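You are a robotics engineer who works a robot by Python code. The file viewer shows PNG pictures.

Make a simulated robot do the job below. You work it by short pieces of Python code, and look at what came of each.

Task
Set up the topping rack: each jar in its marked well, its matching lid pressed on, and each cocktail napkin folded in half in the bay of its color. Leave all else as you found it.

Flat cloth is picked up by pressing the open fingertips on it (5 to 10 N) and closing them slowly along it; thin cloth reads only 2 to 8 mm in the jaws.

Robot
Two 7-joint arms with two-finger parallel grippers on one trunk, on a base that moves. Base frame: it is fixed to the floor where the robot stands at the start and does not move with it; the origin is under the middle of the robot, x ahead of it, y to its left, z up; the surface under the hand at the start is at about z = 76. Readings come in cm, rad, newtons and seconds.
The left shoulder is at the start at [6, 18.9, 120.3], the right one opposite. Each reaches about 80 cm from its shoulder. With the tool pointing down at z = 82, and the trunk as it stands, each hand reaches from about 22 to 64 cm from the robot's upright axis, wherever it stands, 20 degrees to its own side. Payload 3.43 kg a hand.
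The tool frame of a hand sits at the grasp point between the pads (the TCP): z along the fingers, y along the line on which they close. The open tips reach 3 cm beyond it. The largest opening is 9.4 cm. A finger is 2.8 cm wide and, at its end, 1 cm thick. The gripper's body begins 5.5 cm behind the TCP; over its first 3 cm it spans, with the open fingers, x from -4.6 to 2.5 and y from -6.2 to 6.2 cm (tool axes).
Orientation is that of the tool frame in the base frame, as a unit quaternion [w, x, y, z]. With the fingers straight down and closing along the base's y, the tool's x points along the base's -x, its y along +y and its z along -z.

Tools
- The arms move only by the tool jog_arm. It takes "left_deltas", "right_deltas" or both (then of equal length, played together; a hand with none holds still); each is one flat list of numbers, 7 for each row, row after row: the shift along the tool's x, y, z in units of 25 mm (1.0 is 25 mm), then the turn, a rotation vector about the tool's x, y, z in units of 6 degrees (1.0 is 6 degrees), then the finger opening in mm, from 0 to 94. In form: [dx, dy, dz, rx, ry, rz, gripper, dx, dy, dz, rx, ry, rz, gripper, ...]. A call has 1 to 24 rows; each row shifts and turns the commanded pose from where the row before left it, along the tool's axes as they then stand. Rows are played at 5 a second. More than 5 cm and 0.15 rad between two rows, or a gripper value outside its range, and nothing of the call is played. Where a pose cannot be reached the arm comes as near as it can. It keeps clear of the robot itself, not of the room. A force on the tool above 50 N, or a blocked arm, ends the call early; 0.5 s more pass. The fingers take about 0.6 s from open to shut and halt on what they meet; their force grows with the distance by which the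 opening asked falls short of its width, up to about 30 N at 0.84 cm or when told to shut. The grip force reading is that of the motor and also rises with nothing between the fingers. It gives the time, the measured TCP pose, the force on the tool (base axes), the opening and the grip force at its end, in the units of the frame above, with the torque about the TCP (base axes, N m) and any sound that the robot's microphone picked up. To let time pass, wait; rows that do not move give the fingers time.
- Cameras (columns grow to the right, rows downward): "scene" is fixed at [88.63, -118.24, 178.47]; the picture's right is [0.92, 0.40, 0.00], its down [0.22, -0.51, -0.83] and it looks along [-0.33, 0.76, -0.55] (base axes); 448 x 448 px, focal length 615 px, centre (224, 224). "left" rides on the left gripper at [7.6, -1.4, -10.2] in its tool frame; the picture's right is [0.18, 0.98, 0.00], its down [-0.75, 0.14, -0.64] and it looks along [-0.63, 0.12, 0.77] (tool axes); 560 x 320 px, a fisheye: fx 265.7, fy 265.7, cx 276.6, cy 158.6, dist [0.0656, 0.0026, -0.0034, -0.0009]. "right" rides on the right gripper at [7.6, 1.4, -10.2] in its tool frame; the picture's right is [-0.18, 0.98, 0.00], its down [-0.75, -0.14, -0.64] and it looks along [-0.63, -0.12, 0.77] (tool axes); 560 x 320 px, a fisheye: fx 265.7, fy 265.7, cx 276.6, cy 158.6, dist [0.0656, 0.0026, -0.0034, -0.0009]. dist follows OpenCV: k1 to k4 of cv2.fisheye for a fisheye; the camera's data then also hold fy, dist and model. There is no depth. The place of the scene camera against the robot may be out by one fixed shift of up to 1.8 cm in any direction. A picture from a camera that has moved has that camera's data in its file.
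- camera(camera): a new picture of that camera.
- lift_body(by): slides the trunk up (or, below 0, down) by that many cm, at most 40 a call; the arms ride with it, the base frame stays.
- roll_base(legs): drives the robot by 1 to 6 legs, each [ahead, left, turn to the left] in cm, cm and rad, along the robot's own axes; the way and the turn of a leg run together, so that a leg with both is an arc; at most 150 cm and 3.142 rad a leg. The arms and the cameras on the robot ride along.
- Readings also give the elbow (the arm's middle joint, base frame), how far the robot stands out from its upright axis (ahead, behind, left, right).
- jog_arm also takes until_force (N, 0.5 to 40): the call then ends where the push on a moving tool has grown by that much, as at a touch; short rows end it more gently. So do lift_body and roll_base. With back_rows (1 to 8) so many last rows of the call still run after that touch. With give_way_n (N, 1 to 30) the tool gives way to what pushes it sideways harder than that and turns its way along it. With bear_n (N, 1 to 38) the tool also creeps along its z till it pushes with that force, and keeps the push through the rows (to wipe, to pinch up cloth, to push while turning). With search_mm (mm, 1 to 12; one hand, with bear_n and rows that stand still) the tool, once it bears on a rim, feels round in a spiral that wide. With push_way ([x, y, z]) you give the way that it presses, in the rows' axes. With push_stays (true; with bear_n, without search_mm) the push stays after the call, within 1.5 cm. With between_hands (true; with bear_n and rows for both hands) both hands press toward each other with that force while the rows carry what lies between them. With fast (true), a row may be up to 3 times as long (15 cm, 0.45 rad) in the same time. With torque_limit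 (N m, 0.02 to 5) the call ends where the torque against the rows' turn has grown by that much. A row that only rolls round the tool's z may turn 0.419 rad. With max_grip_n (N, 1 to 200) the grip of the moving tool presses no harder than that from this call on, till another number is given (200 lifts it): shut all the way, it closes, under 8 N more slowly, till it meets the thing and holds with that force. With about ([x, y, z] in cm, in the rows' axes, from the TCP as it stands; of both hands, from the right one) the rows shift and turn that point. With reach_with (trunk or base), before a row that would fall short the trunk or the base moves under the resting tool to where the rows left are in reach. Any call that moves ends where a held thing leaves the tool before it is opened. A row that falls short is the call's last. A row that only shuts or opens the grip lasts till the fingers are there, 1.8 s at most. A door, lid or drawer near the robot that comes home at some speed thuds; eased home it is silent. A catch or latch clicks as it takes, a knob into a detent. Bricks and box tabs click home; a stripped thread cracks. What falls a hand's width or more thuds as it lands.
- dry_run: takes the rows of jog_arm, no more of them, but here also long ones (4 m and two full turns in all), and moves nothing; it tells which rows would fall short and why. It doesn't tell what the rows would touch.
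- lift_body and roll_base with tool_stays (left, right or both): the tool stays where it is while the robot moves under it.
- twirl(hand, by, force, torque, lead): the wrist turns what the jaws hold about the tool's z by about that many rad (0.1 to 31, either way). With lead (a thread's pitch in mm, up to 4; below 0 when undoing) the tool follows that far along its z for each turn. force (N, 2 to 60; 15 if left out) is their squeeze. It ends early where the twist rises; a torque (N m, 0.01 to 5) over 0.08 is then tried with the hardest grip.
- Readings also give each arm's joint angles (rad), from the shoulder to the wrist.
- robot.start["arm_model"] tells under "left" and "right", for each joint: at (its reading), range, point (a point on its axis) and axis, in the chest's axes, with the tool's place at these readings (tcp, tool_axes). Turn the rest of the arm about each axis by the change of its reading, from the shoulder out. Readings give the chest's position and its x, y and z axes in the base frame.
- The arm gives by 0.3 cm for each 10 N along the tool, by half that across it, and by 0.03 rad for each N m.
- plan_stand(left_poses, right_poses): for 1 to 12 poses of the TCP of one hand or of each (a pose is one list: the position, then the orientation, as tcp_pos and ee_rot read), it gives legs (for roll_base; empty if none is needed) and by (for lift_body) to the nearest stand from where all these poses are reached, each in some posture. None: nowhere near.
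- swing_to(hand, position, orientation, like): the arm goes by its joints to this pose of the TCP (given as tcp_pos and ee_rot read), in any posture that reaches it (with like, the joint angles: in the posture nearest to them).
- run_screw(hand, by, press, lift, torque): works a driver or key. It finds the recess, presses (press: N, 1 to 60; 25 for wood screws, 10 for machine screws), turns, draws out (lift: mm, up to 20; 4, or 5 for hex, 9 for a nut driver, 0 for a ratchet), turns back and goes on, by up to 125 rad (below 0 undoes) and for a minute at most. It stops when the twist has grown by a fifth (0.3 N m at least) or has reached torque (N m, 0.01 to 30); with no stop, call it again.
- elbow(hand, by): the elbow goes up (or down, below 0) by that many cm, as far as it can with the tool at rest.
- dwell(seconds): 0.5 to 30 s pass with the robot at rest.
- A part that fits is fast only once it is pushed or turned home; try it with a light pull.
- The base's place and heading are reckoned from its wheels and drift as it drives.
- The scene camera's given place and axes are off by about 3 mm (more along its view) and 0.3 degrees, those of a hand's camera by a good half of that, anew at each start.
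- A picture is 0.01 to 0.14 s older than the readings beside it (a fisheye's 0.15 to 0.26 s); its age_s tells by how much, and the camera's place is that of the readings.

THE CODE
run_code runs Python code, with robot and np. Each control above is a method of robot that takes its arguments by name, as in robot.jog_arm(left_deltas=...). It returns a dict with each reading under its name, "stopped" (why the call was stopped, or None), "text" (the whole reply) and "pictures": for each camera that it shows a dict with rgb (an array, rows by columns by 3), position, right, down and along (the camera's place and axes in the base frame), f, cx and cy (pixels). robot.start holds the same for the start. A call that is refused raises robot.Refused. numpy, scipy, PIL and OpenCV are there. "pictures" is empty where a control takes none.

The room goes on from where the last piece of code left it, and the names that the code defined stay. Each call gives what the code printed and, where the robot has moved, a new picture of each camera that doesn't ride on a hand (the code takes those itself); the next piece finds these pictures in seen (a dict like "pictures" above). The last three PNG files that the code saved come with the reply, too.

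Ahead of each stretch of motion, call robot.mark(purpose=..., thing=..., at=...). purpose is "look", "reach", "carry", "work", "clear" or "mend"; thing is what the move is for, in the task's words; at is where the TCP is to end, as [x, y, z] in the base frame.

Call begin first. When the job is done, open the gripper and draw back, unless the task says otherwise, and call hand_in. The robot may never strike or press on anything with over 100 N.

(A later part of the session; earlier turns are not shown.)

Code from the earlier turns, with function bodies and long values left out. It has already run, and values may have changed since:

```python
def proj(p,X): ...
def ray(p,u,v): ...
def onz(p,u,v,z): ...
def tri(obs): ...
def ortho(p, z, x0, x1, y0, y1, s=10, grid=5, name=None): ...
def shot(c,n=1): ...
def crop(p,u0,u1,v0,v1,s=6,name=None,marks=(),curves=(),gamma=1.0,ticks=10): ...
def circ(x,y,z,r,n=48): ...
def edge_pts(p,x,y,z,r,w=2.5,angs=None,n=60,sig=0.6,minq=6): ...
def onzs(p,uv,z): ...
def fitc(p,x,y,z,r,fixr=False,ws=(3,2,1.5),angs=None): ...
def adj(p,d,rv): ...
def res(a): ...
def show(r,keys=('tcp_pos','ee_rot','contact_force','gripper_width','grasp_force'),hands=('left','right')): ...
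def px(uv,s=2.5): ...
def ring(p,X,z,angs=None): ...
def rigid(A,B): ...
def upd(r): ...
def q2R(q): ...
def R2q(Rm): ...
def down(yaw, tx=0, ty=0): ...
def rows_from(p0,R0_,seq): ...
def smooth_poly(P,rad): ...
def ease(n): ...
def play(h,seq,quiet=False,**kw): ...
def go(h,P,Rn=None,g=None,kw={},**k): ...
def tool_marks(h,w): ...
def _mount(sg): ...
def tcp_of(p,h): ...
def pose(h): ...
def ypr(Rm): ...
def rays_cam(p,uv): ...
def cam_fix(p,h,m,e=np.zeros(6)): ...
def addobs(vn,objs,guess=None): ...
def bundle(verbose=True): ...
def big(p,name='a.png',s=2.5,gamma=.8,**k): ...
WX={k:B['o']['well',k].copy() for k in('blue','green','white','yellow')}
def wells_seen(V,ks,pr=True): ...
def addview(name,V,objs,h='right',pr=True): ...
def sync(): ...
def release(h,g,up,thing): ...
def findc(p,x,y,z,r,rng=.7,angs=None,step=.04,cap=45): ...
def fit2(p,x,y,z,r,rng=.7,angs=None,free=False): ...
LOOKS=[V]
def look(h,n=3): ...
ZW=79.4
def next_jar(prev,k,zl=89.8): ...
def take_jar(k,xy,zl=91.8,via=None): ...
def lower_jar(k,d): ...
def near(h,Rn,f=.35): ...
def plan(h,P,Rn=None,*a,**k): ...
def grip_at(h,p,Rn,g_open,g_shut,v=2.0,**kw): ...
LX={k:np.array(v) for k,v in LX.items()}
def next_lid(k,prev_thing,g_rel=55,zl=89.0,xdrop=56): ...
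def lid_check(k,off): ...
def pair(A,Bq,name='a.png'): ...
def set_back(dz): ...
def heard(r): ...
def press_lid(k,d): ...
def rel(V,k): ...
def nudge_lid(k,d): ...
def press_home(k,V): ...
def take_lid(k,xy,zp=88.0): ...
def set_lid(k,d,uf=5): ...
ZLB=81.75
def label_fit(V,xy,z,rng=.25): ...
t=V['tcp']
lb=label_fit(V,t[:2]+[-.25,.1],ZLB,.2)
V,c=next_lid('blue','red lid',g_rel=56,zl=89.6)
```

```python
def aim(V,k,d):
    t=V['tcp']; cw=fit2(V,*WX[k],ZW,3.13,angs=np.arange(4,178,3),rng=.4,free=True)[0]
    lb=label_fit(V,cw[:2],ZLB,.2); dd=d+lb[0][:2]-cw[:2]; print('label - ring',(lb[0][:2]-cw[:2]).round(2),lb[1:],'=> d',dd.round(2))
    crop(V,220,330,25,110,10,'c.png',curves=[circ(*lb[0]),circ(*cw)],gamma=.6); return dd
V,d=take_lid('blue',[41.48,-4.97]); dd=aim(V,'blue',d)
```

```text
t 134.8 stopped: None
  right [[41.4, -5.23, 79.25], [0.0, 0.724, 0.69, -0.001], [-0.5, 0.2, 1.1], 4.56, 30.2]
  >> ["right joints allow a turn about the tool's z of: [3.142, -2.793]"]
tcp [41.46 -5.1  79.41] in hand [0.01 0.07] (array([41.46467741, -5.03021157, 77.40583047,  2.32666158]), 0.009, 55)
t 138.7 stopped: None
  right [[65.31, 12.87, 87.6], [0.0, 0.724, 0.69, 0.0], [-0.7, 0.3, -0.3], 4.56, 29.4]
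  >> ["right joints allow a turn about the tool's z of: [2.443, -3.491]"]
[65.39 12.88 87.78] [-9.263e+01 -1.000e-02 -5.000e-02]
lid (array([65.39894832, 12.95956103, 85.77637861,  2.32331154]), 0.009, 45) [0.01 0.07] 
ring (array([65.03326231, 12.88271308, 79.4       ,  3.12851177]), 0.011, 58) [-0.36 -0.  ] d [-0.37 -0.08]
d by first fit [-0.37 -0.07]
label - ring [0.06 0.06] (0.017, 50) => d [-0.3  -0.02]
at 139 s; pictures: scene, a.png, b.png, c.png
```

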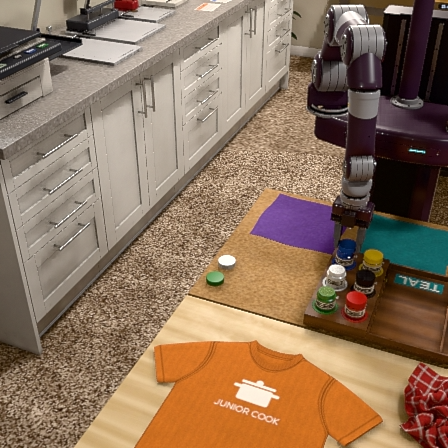

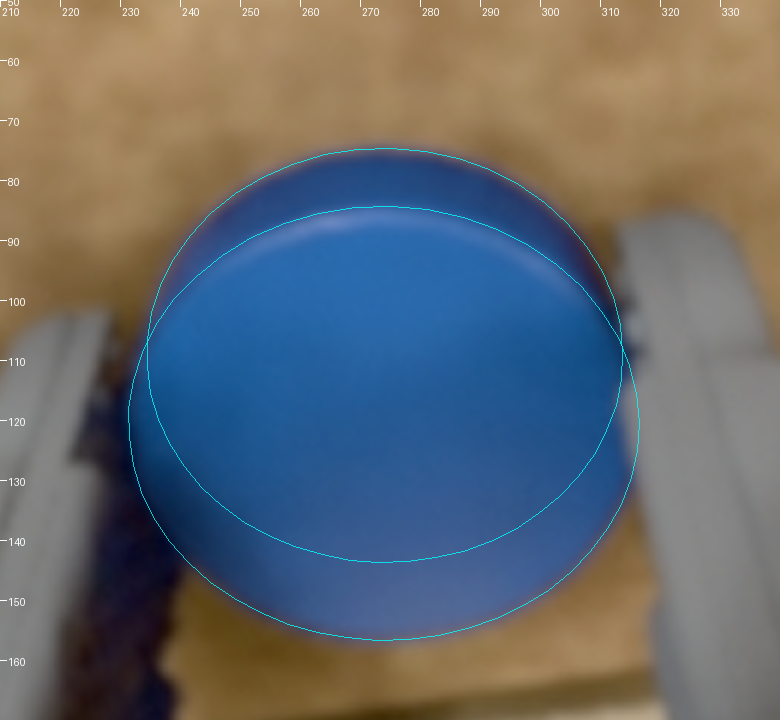

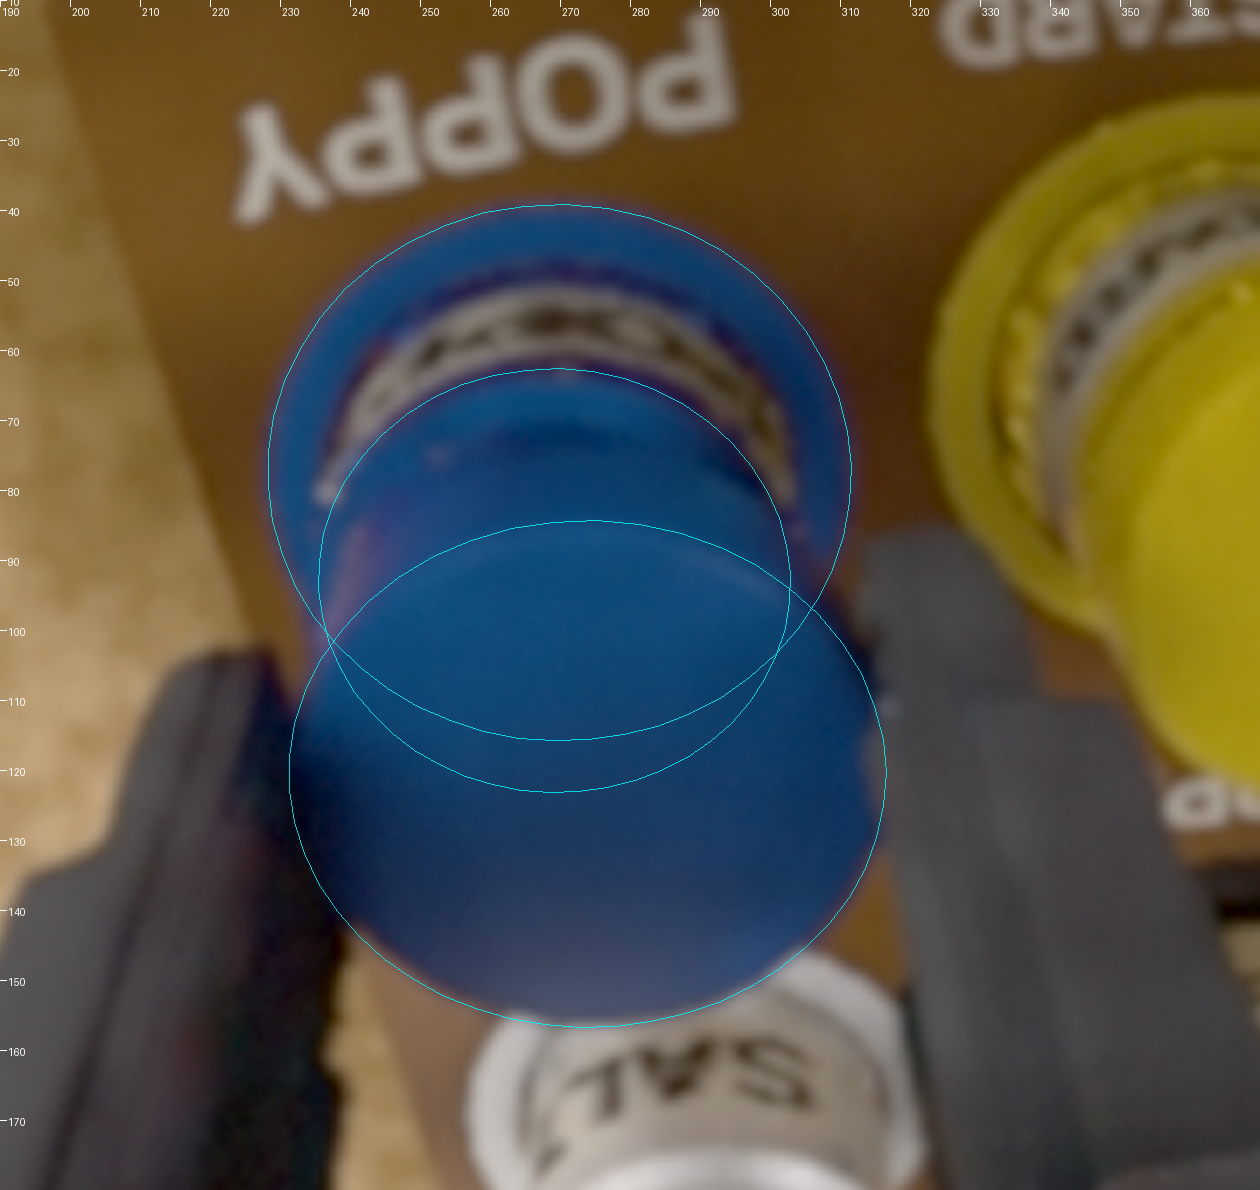

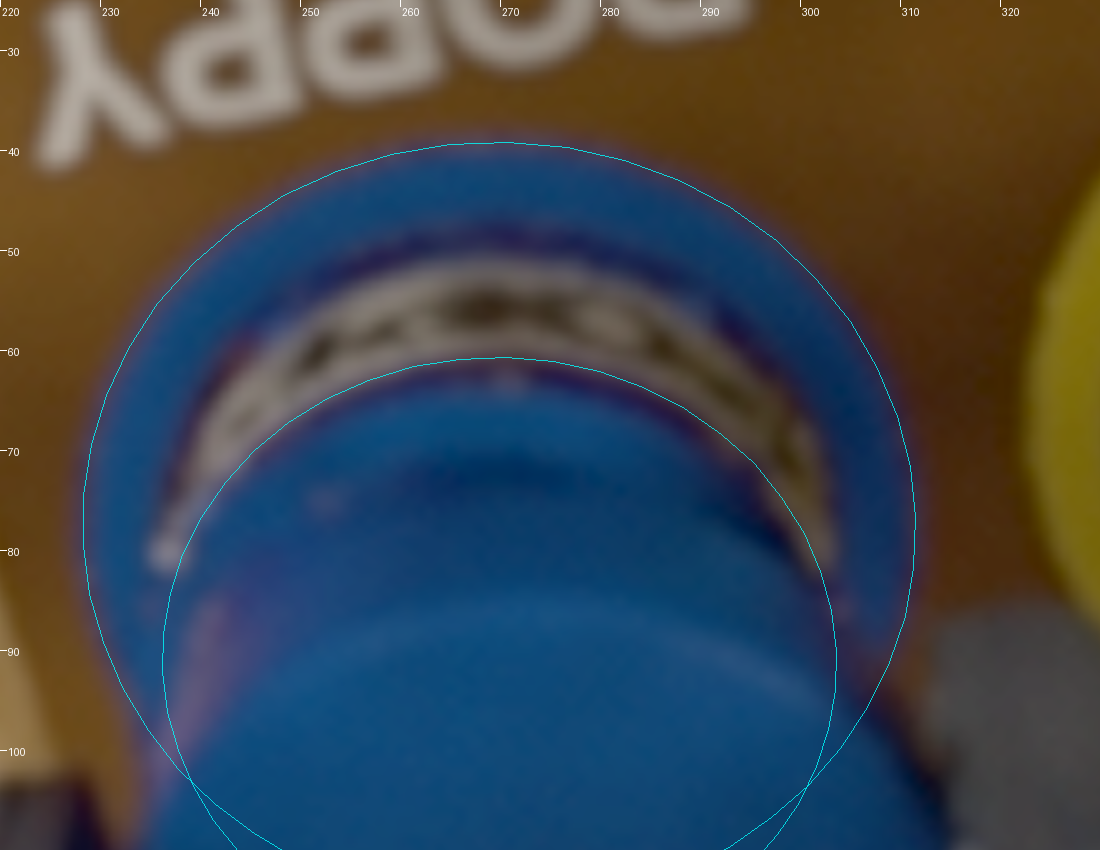

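```python
V=set_lid('blue',np.array([-0.32,-0.02])); dz=press_home('blue',V)
```

```text
t 140.3 stopped: stopped in row 5 (right hand): the force on the tool changed by as much as was asked; the commanded pose now lies on the row's line, as far along as the tool got
  right [[65.24, 12.76, 87.17], [0.0, 0.724, 0.69, -0.001], [0.0, -0.5, 0.0], 4.56, 30.0]
  >> ["right joints allow a turn about the tool's z of: [2.443, -3.491]", "stopped in row 5 (right hand): the force on the tool changed by as much as was asked; the commanded pose now lies on the row's line, as far along as the tool got"]
[65.33 12.9  87.25] [-9.258e+01  0.000e+00 -4.000e-02]
lid (array([65.34023302, 12.97818851, 85.25492288,  2.30164243]), 0.022, 42) [0.01 0.07] 
ring (array([65.18673579, 13.0008061 , 79.4       ,  3.14171673]), 0.011, 58) [-0.14  0.1 ] d [-0.15  0.02]
Traceback (most recent call last):
  File "code51", line 2, in <module>
    V=set_lid('blue',np.array([-0.32,-0.02])); dz=press_home('blue',V)
                                                  ~~~~~~~~~~^^^^^^^^^^
  File "code44", line 8, in press_home
    if V['tcp'][2]>86.8: crop(V,190,370,10,180,7,'a.png',gamma=.6); rel(V,k); raise Exception('lid on the rim?')
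                                                                              ^^^^^^^^^^^^^^^^^^^^^^^^^^^^^^^^^^
Exception: lid on the rim?
at 140 s; pictures: scene, a.png
```

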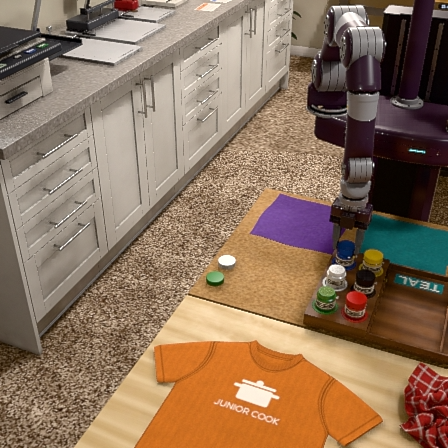

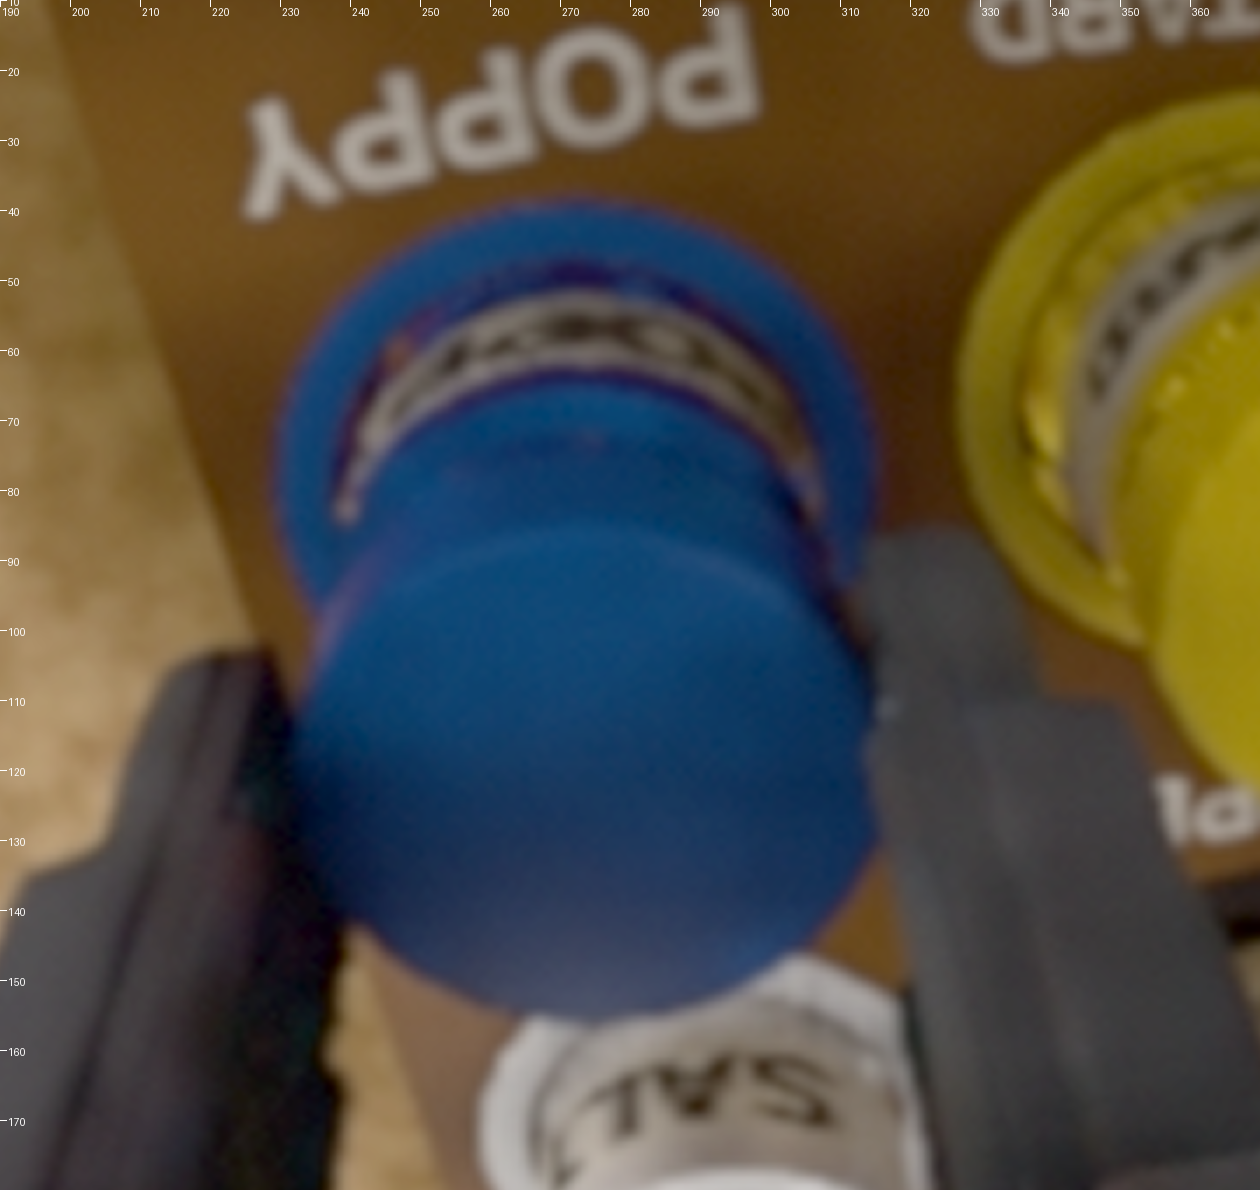

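```python
V=LOOKS[-1]; t=V['tcp']; lb=label_fit(V,t[:2]+[-.1,.1],ZLB,.2); d=lb[0][:2]-t[:2]-[.01,.07]; print(d.round(2))
V=nudge_lid('blue',np.array([-0.12,0.07])); dz=press_home('blue',V)
```

```text
[-0.07  0.02]
t 142.4 stopped: stopped in row 8 (right hand): the force on the tool changed by as much as was asked; the commanded pose now lies on the row's line, as far along as the tool got
  right [[65.12, 12.79, 86.39], [0.0, 0.724, 0.69, 0.0], [0.9, -0.5, 0.5], 4.56, 30.1]
  >> ["right joints allow a turn about the tool's z of: [2.443, -3.491]", "stopped in row 8 (right hand): the force on the tool changed by as much as was asked; the commanded pose now lies on the row's line, as far along as the tool got"]
[65.14 12.98 86.37] [-9.267e+01 -6.000e-02 -1.300e-01]
t 143.5 stopped: None
  right [[65.1, 12.95, 86.24], [0.6, 3.7, 24.2]]
['heard: snap']
t 145.0 stopped: None
  right [[64.9, 12.64, 86.95], [0.12, -0.03, -1.21]]
[]
rise [-0.28 -0.13  0.64]
at 145 s; pictures: scene, a.png
```

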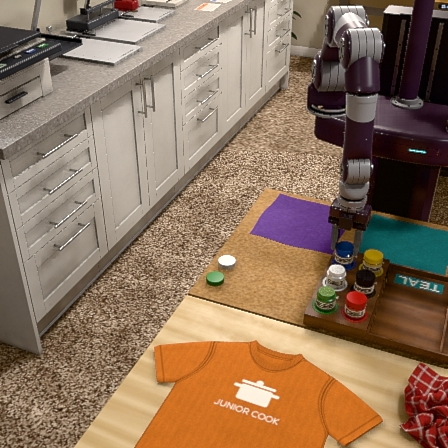

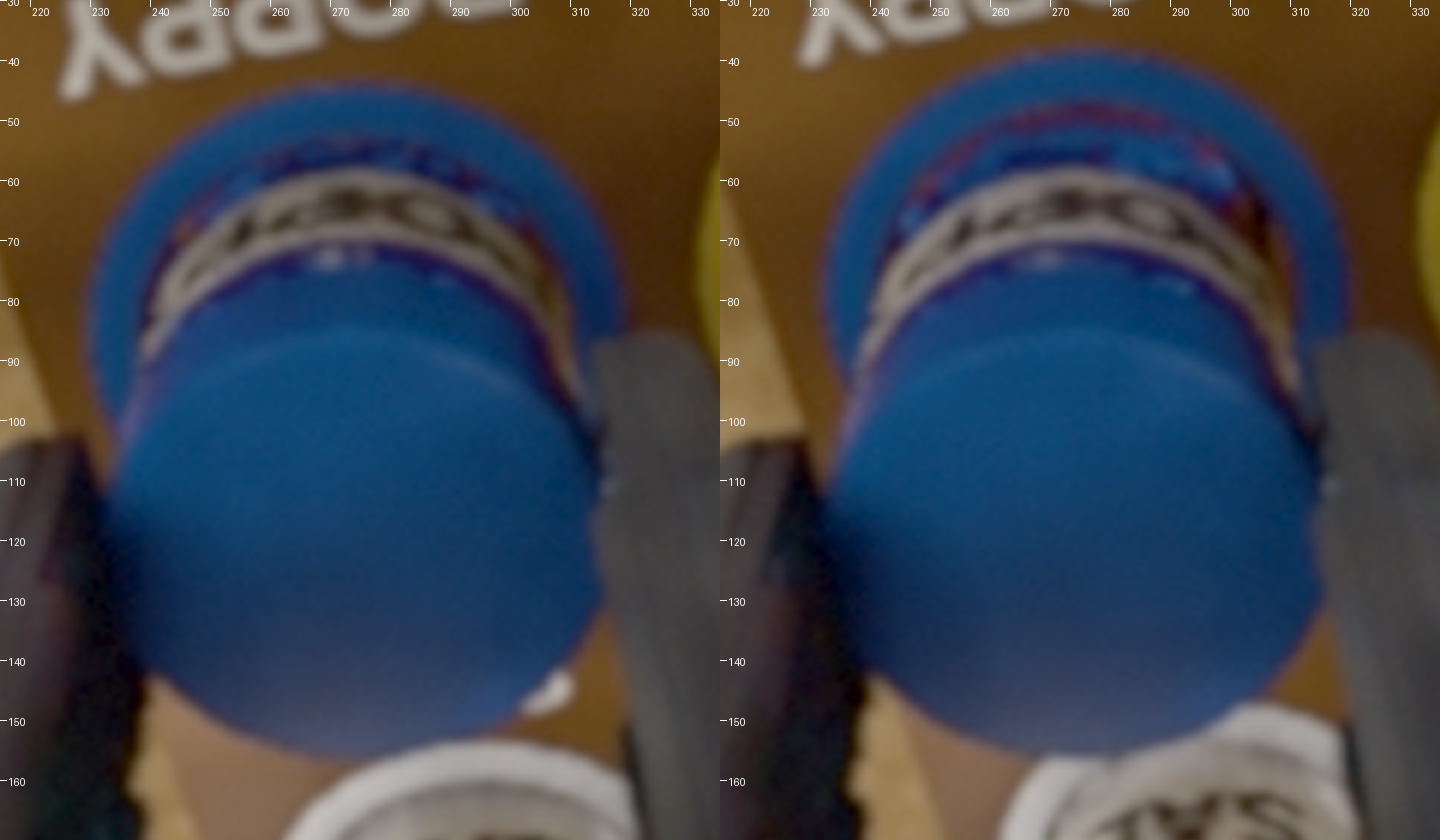

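```python
set_back(0.68)
LX['green']=np.array([35.1,-1.85])
V,c=next_lid('green','blue lid',g_rel=56,zl=89.8)
```

```text
t 145.9 stopped: None
  right [[64.92, 12.81, 86.38], [0.0, 0.0, -1.4]]
t 150.6 stopped: None
  right [[34.74, -1.93, 81.83], [-0.001, 0.724, 0.69, 0.001], [0.1, 0.1, 0.3], 5.65, 0.1]
  >> ["right joints allow a turn about the tool's z of: [3.316, -2.618]"]
[34.79 -1.69 81.93] [-92.68   0.16   0.22]
lid [35.1  -1.85] (array([34.77180242, -1.96136174, 77.25      ,  2.32782117]), 0.018, 55)
at 151 s; pictures: scene, b.png
```

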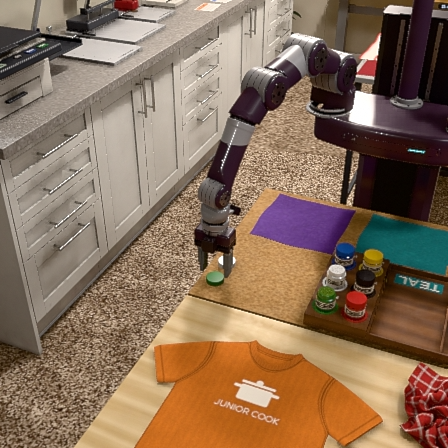

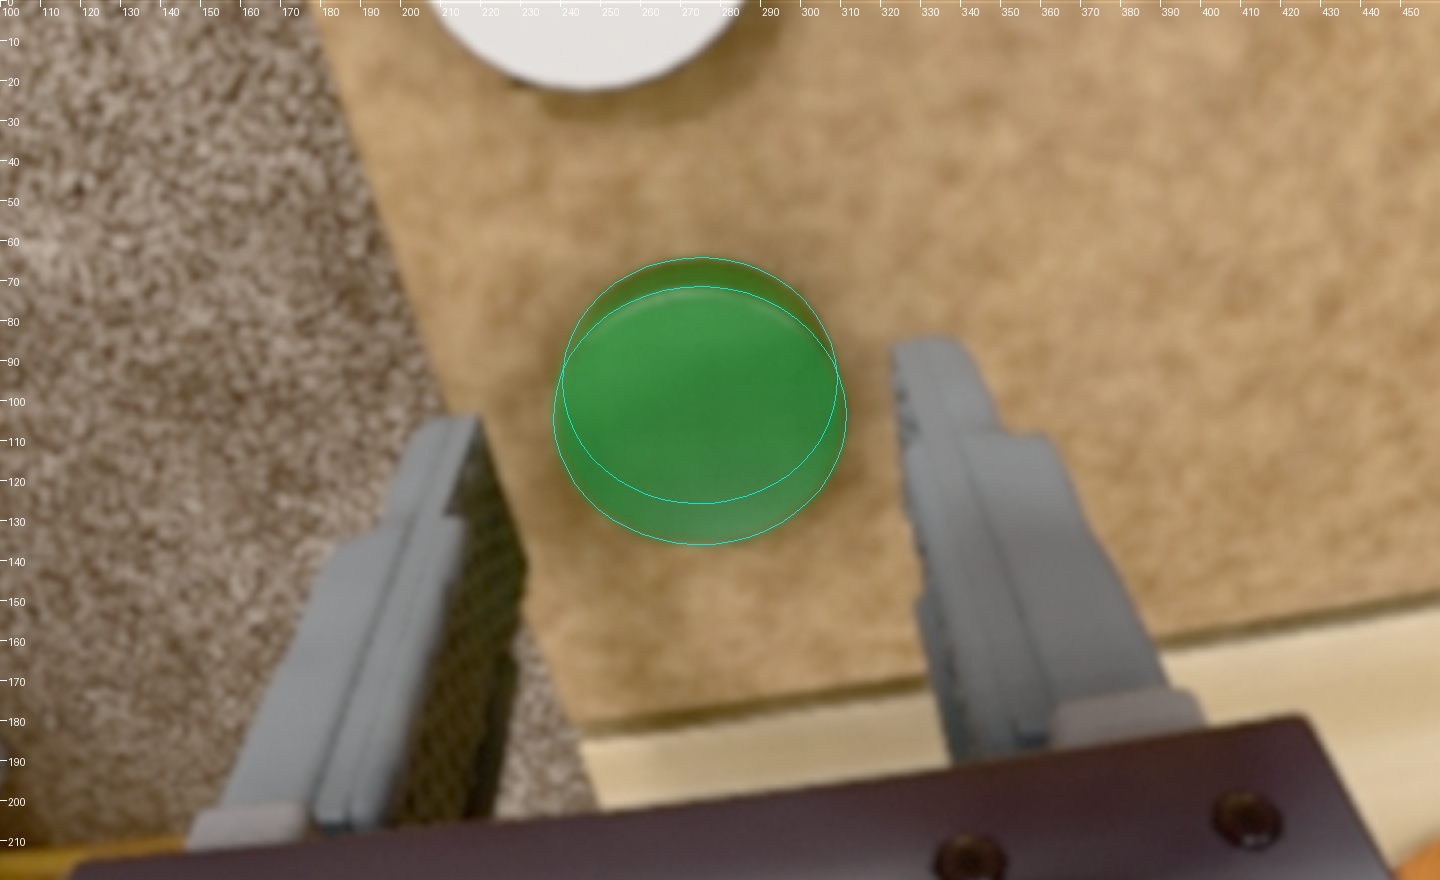

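```python
WX['green']=np.array([64.3,-5.42]); WX['white']=np.array([64.65,3.85])
def set_lid(k,d,uf=5):
    p,Rm=pose('right'); xy=p[:2]+d
    seq=[(np.r_[xy,z],Rm,30) for z in (p[2]-.1,p[2]-.25,(p[2]-.25+87.55)/2,87.55,87.35,87.1,86.8,86.5,86.25,86.0,85.75,85.5)]
    play('right',seq,until_force=uf)
    V=look('right'); print(V['tcp'].round(2),ypr(V['Rt'])); return V
V,d=take_lid('green',[34.77,-1.97],zp=88.4); dd=aim(V,'green',d)
```

```text
t 152.2 stopped: None
  right [[34.74, -2.19, 79.21], [0.001, 0.725, 0.689, -0.001], [0.9, -0.1, -0.3], 4.6, 30.2]
  >> ["right joints allow a turn about the tool's z of: [3.316, -2.618]"]
tcp [34.7  -1.91 79.29] in hand [ 0.02 -0.01] (array([34.7146632 , -1.91845538, 77.28707661,  2.33078557]), 0.013, 53)
t 156.0 stopped: None
  right [[64.71, -5.84, 88.61], [-0.001, 0.725, 0.689, -0.001], [0.4, 0.1, -0.5], 4.6, 29.7]
  >> ["right joints allow a turn about the tool's z of: [2.618, -3.316]"]
[64.65 -5.72 88.54] [-9.271e+01 -1.000e-01 -8.000e-02]
lid (array([64.64257384, -5.72466945, 86.54368467,  2.31845218]), 0.009, 55) [-0.   -0.01] 
ring (array([64.50498297, -5.44273807, 79.4       ,  3.09897732]), 0.017, 58) [-0.14  0.28] d [-0.14  0.28]
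d by first fit [-0.16  0.29]
label - ring [-0.02  0.09] (0.015, 41) => d [-0.18  0.37]
at 156 s; pictures: scene, a.png, b.png, c.png
```

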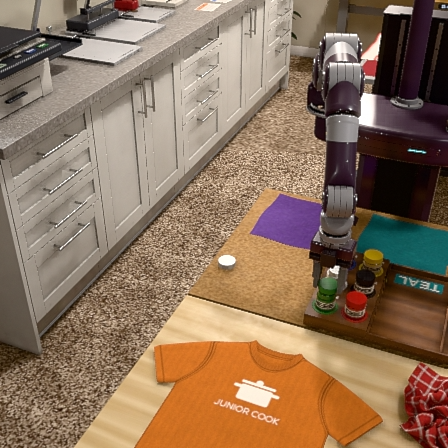

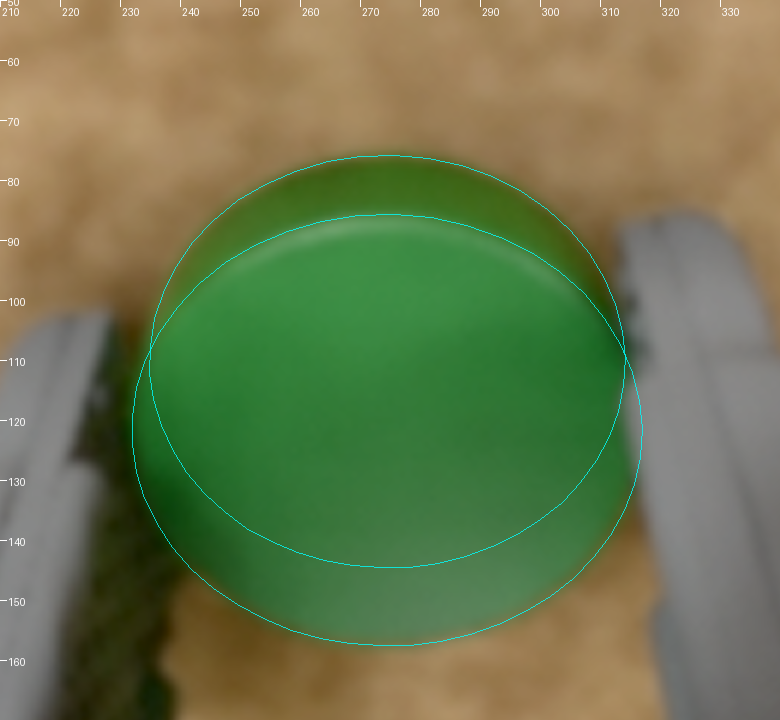

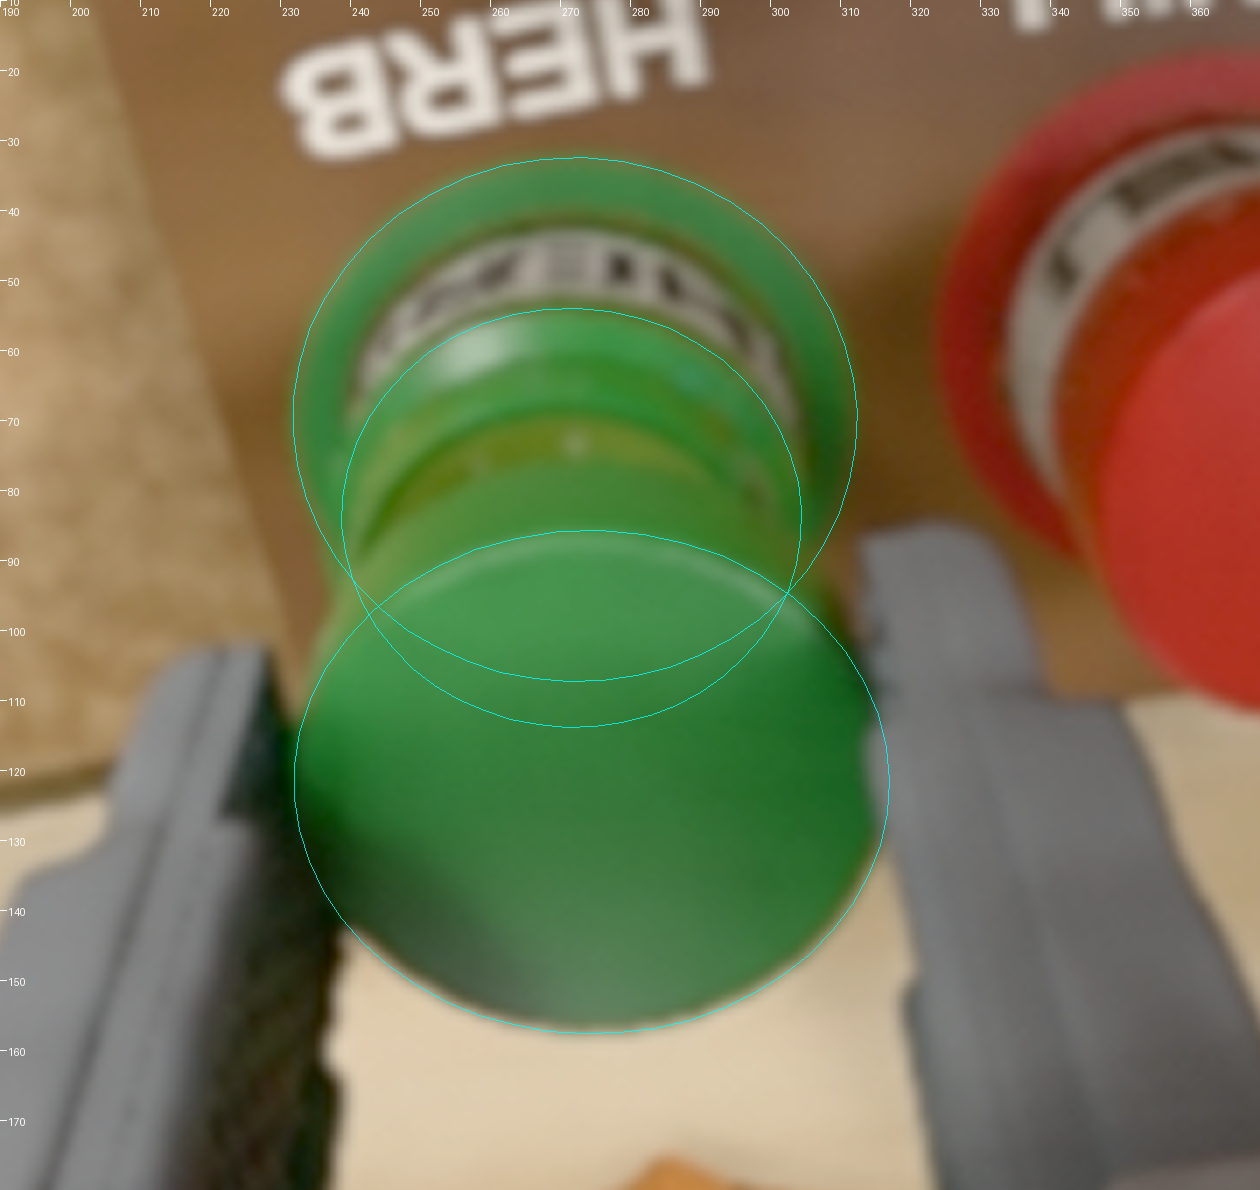

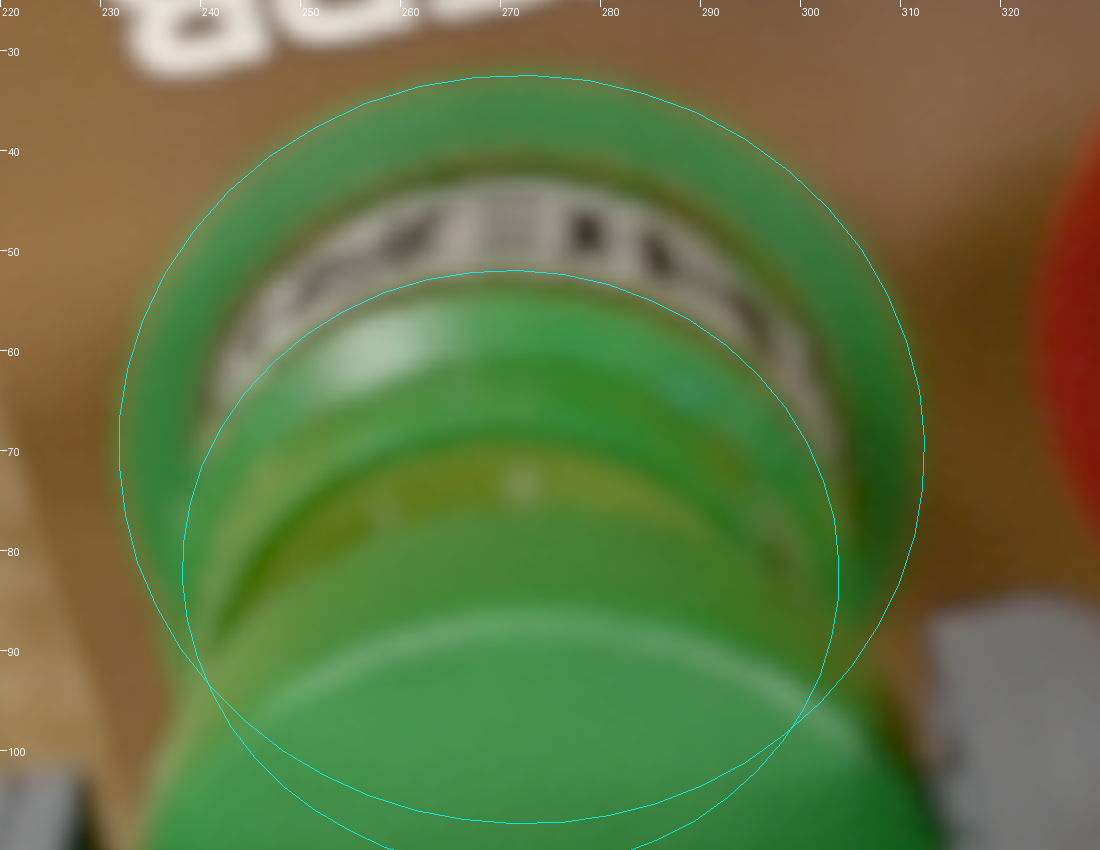

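```python
V=set_lid('green',np.array([-0.19,0.37])); dz=press_home('green',V)
```

```text
t 158.7 stopped: stopped in row 11 (right hand): the force on the tool changed by as much as was asked; the commanded pose now lies on the row's line, as far along as the tool got
  right [[64.29, -5.25, 86.36], [0.0, 0.725, 0.689, -0.001], [-0.6, 0.1, 0.3], 4.6, 29.8]
  >> ["right joints allow a turn about the tool's z of: [2.618, -3.316]", "stopped in row 11 (right hand): the force on the tool changed by as much as was asked; the commanded pose now lies on the row's line, as far along as the tool got"]
[64.32 -5.26 86.34] [-92.74  -0.11  -0.17]
t 159.9 stopped: None
  right [[64.26, -5.38, 85.87], [-1.6, 3.4, 21.1]]
['heard: snap']
t 161.4 stopped: None
  right [[64.28, -5.48, 86.63], [0.72, -0.99, -1.48]]
[]
rise [-0.12 -0.    0.74]
at 161 s; pictures: scene, a.png
```

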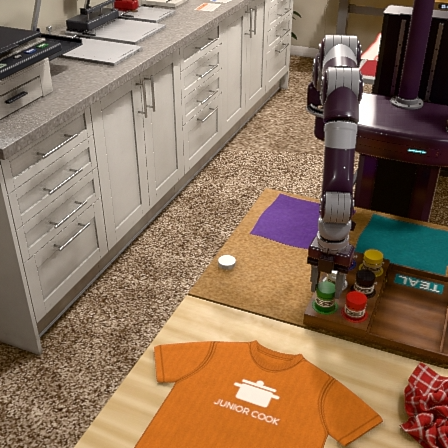

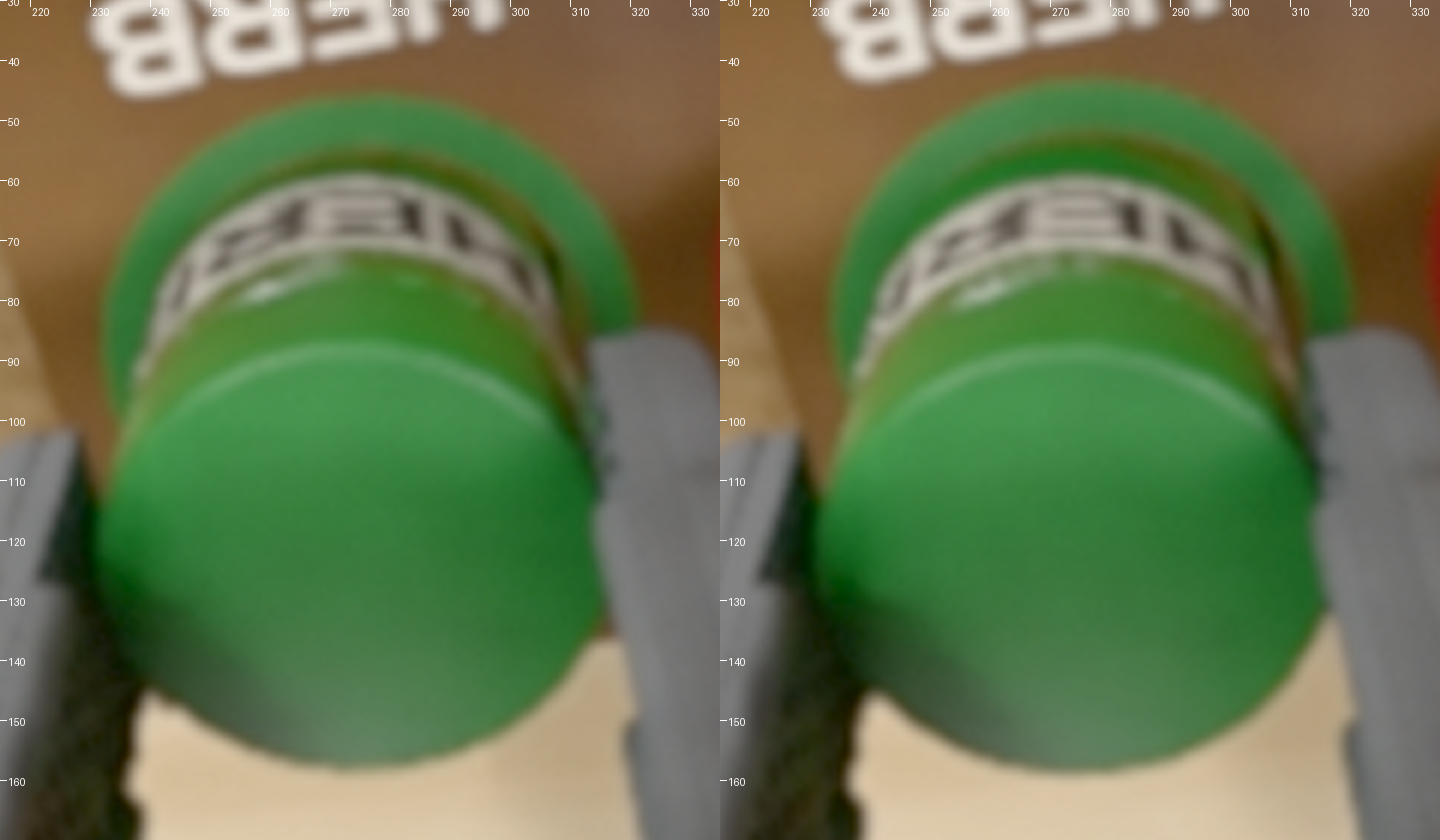

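```python
set_back(0.72)
LX['white']=np.array([35.3,5.75])
V,c=next_lid('white','green lid',g_rel=56,zl=89.6)
```

```text
t 162.2 stopped: None
  right [[64.2, -5.35, 85.98], [-0.8, -0.8, 0.2]]
t 166.8 stopped: None
  right [[35.06, 5.5, 81.57], [-0.001, 0.723, 0.691, 0.001], [0.7, -0.1, 0.9], 5.6, 0.1]
  >> ["right joints allow a turn about the tool's z of: [3.316, -2.618]"]
[35.19  5.7  81.8 ] [-9.268e+01 -9.000e-02 -2.000e-02]
lid [35.3   5.75] (array([35.1752275 ,  5.77378553, 77.25      ,  2.3492481 ]), 0.012, 58)
at 167 s; pictures: scene, b.png
```

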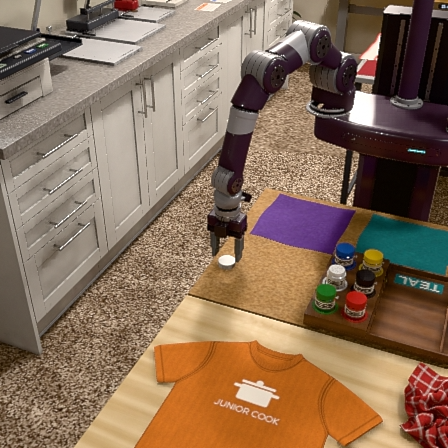

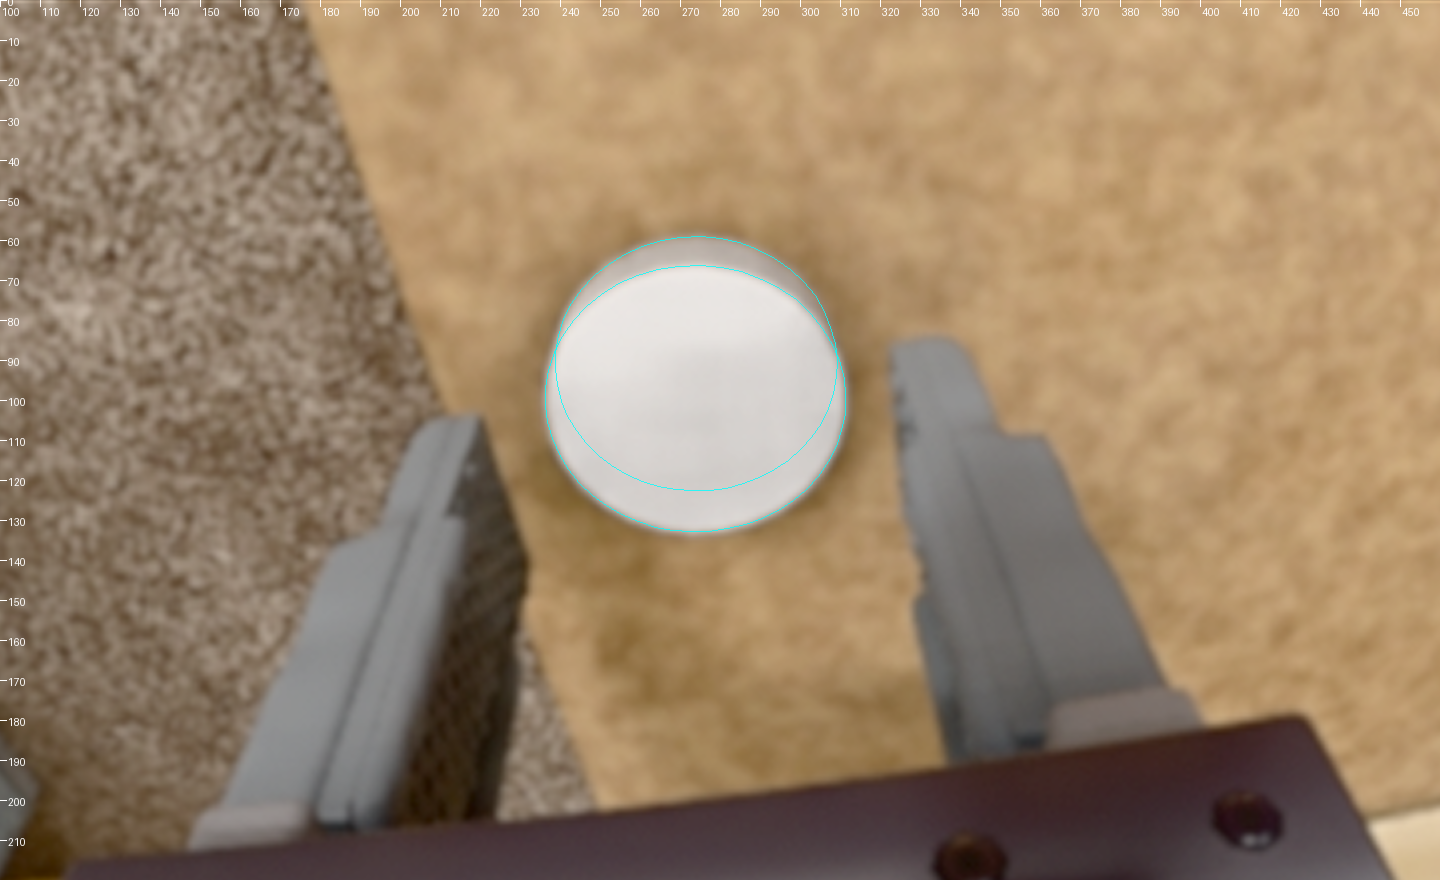

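```python
WX['white']=np.array([64.6,3.95])
V,d=take_lid('white',[35.18,5.72],zp=88.4); dd=aim(V,'white',d)
```

```text
t 168.3 stopped: None
  right [[35.11, 5.55, 79.21], [-0.001, 0.723, 0.691, 0.002], [0.0, -0.1, -0.6], 4.6, 30.9]
  >> ["right joints allow a turn about the tool's z of: [3.316, -2.618]"]
tcp [35.15  5.87 79.13] in hand [ 0.   -0.02] (array([35.14987774,  5.85699622, 77.12700721,  2.36201294]), 0.011, 53)
t 172.1 stopped: None
  right [[64.49, 3.7, 88.59], [-0.001, 0.723, 0.691, 0.001], [0.5, 0.8, -0.6], 4.6, 30.5]
  >> ["right joints allow a turn about the tool's z of: [2.618, -3.316]"]
[64.6   3.81 88.72] [-9.269e+01 -6.000e-02  1.000e-01]
lid (array([64.59031819,  3.78905554, 86.71861012,  2.36431229]), 0.013, 50) [-0.01 -0.02] 
ring (array([64.78942762,  3.80751969, 79.4       ,  3.14174335]), 0.011, 58) [ 0.19 -0.01] d [0.2  0.02]
d by first fit [0.19 0.01]
label - ring [ 0.02 -0.04] (0.021, 43) => d [ 0.21 -0.03]
at 172 s; pictures: scene, a.png, b.png, c.png
```

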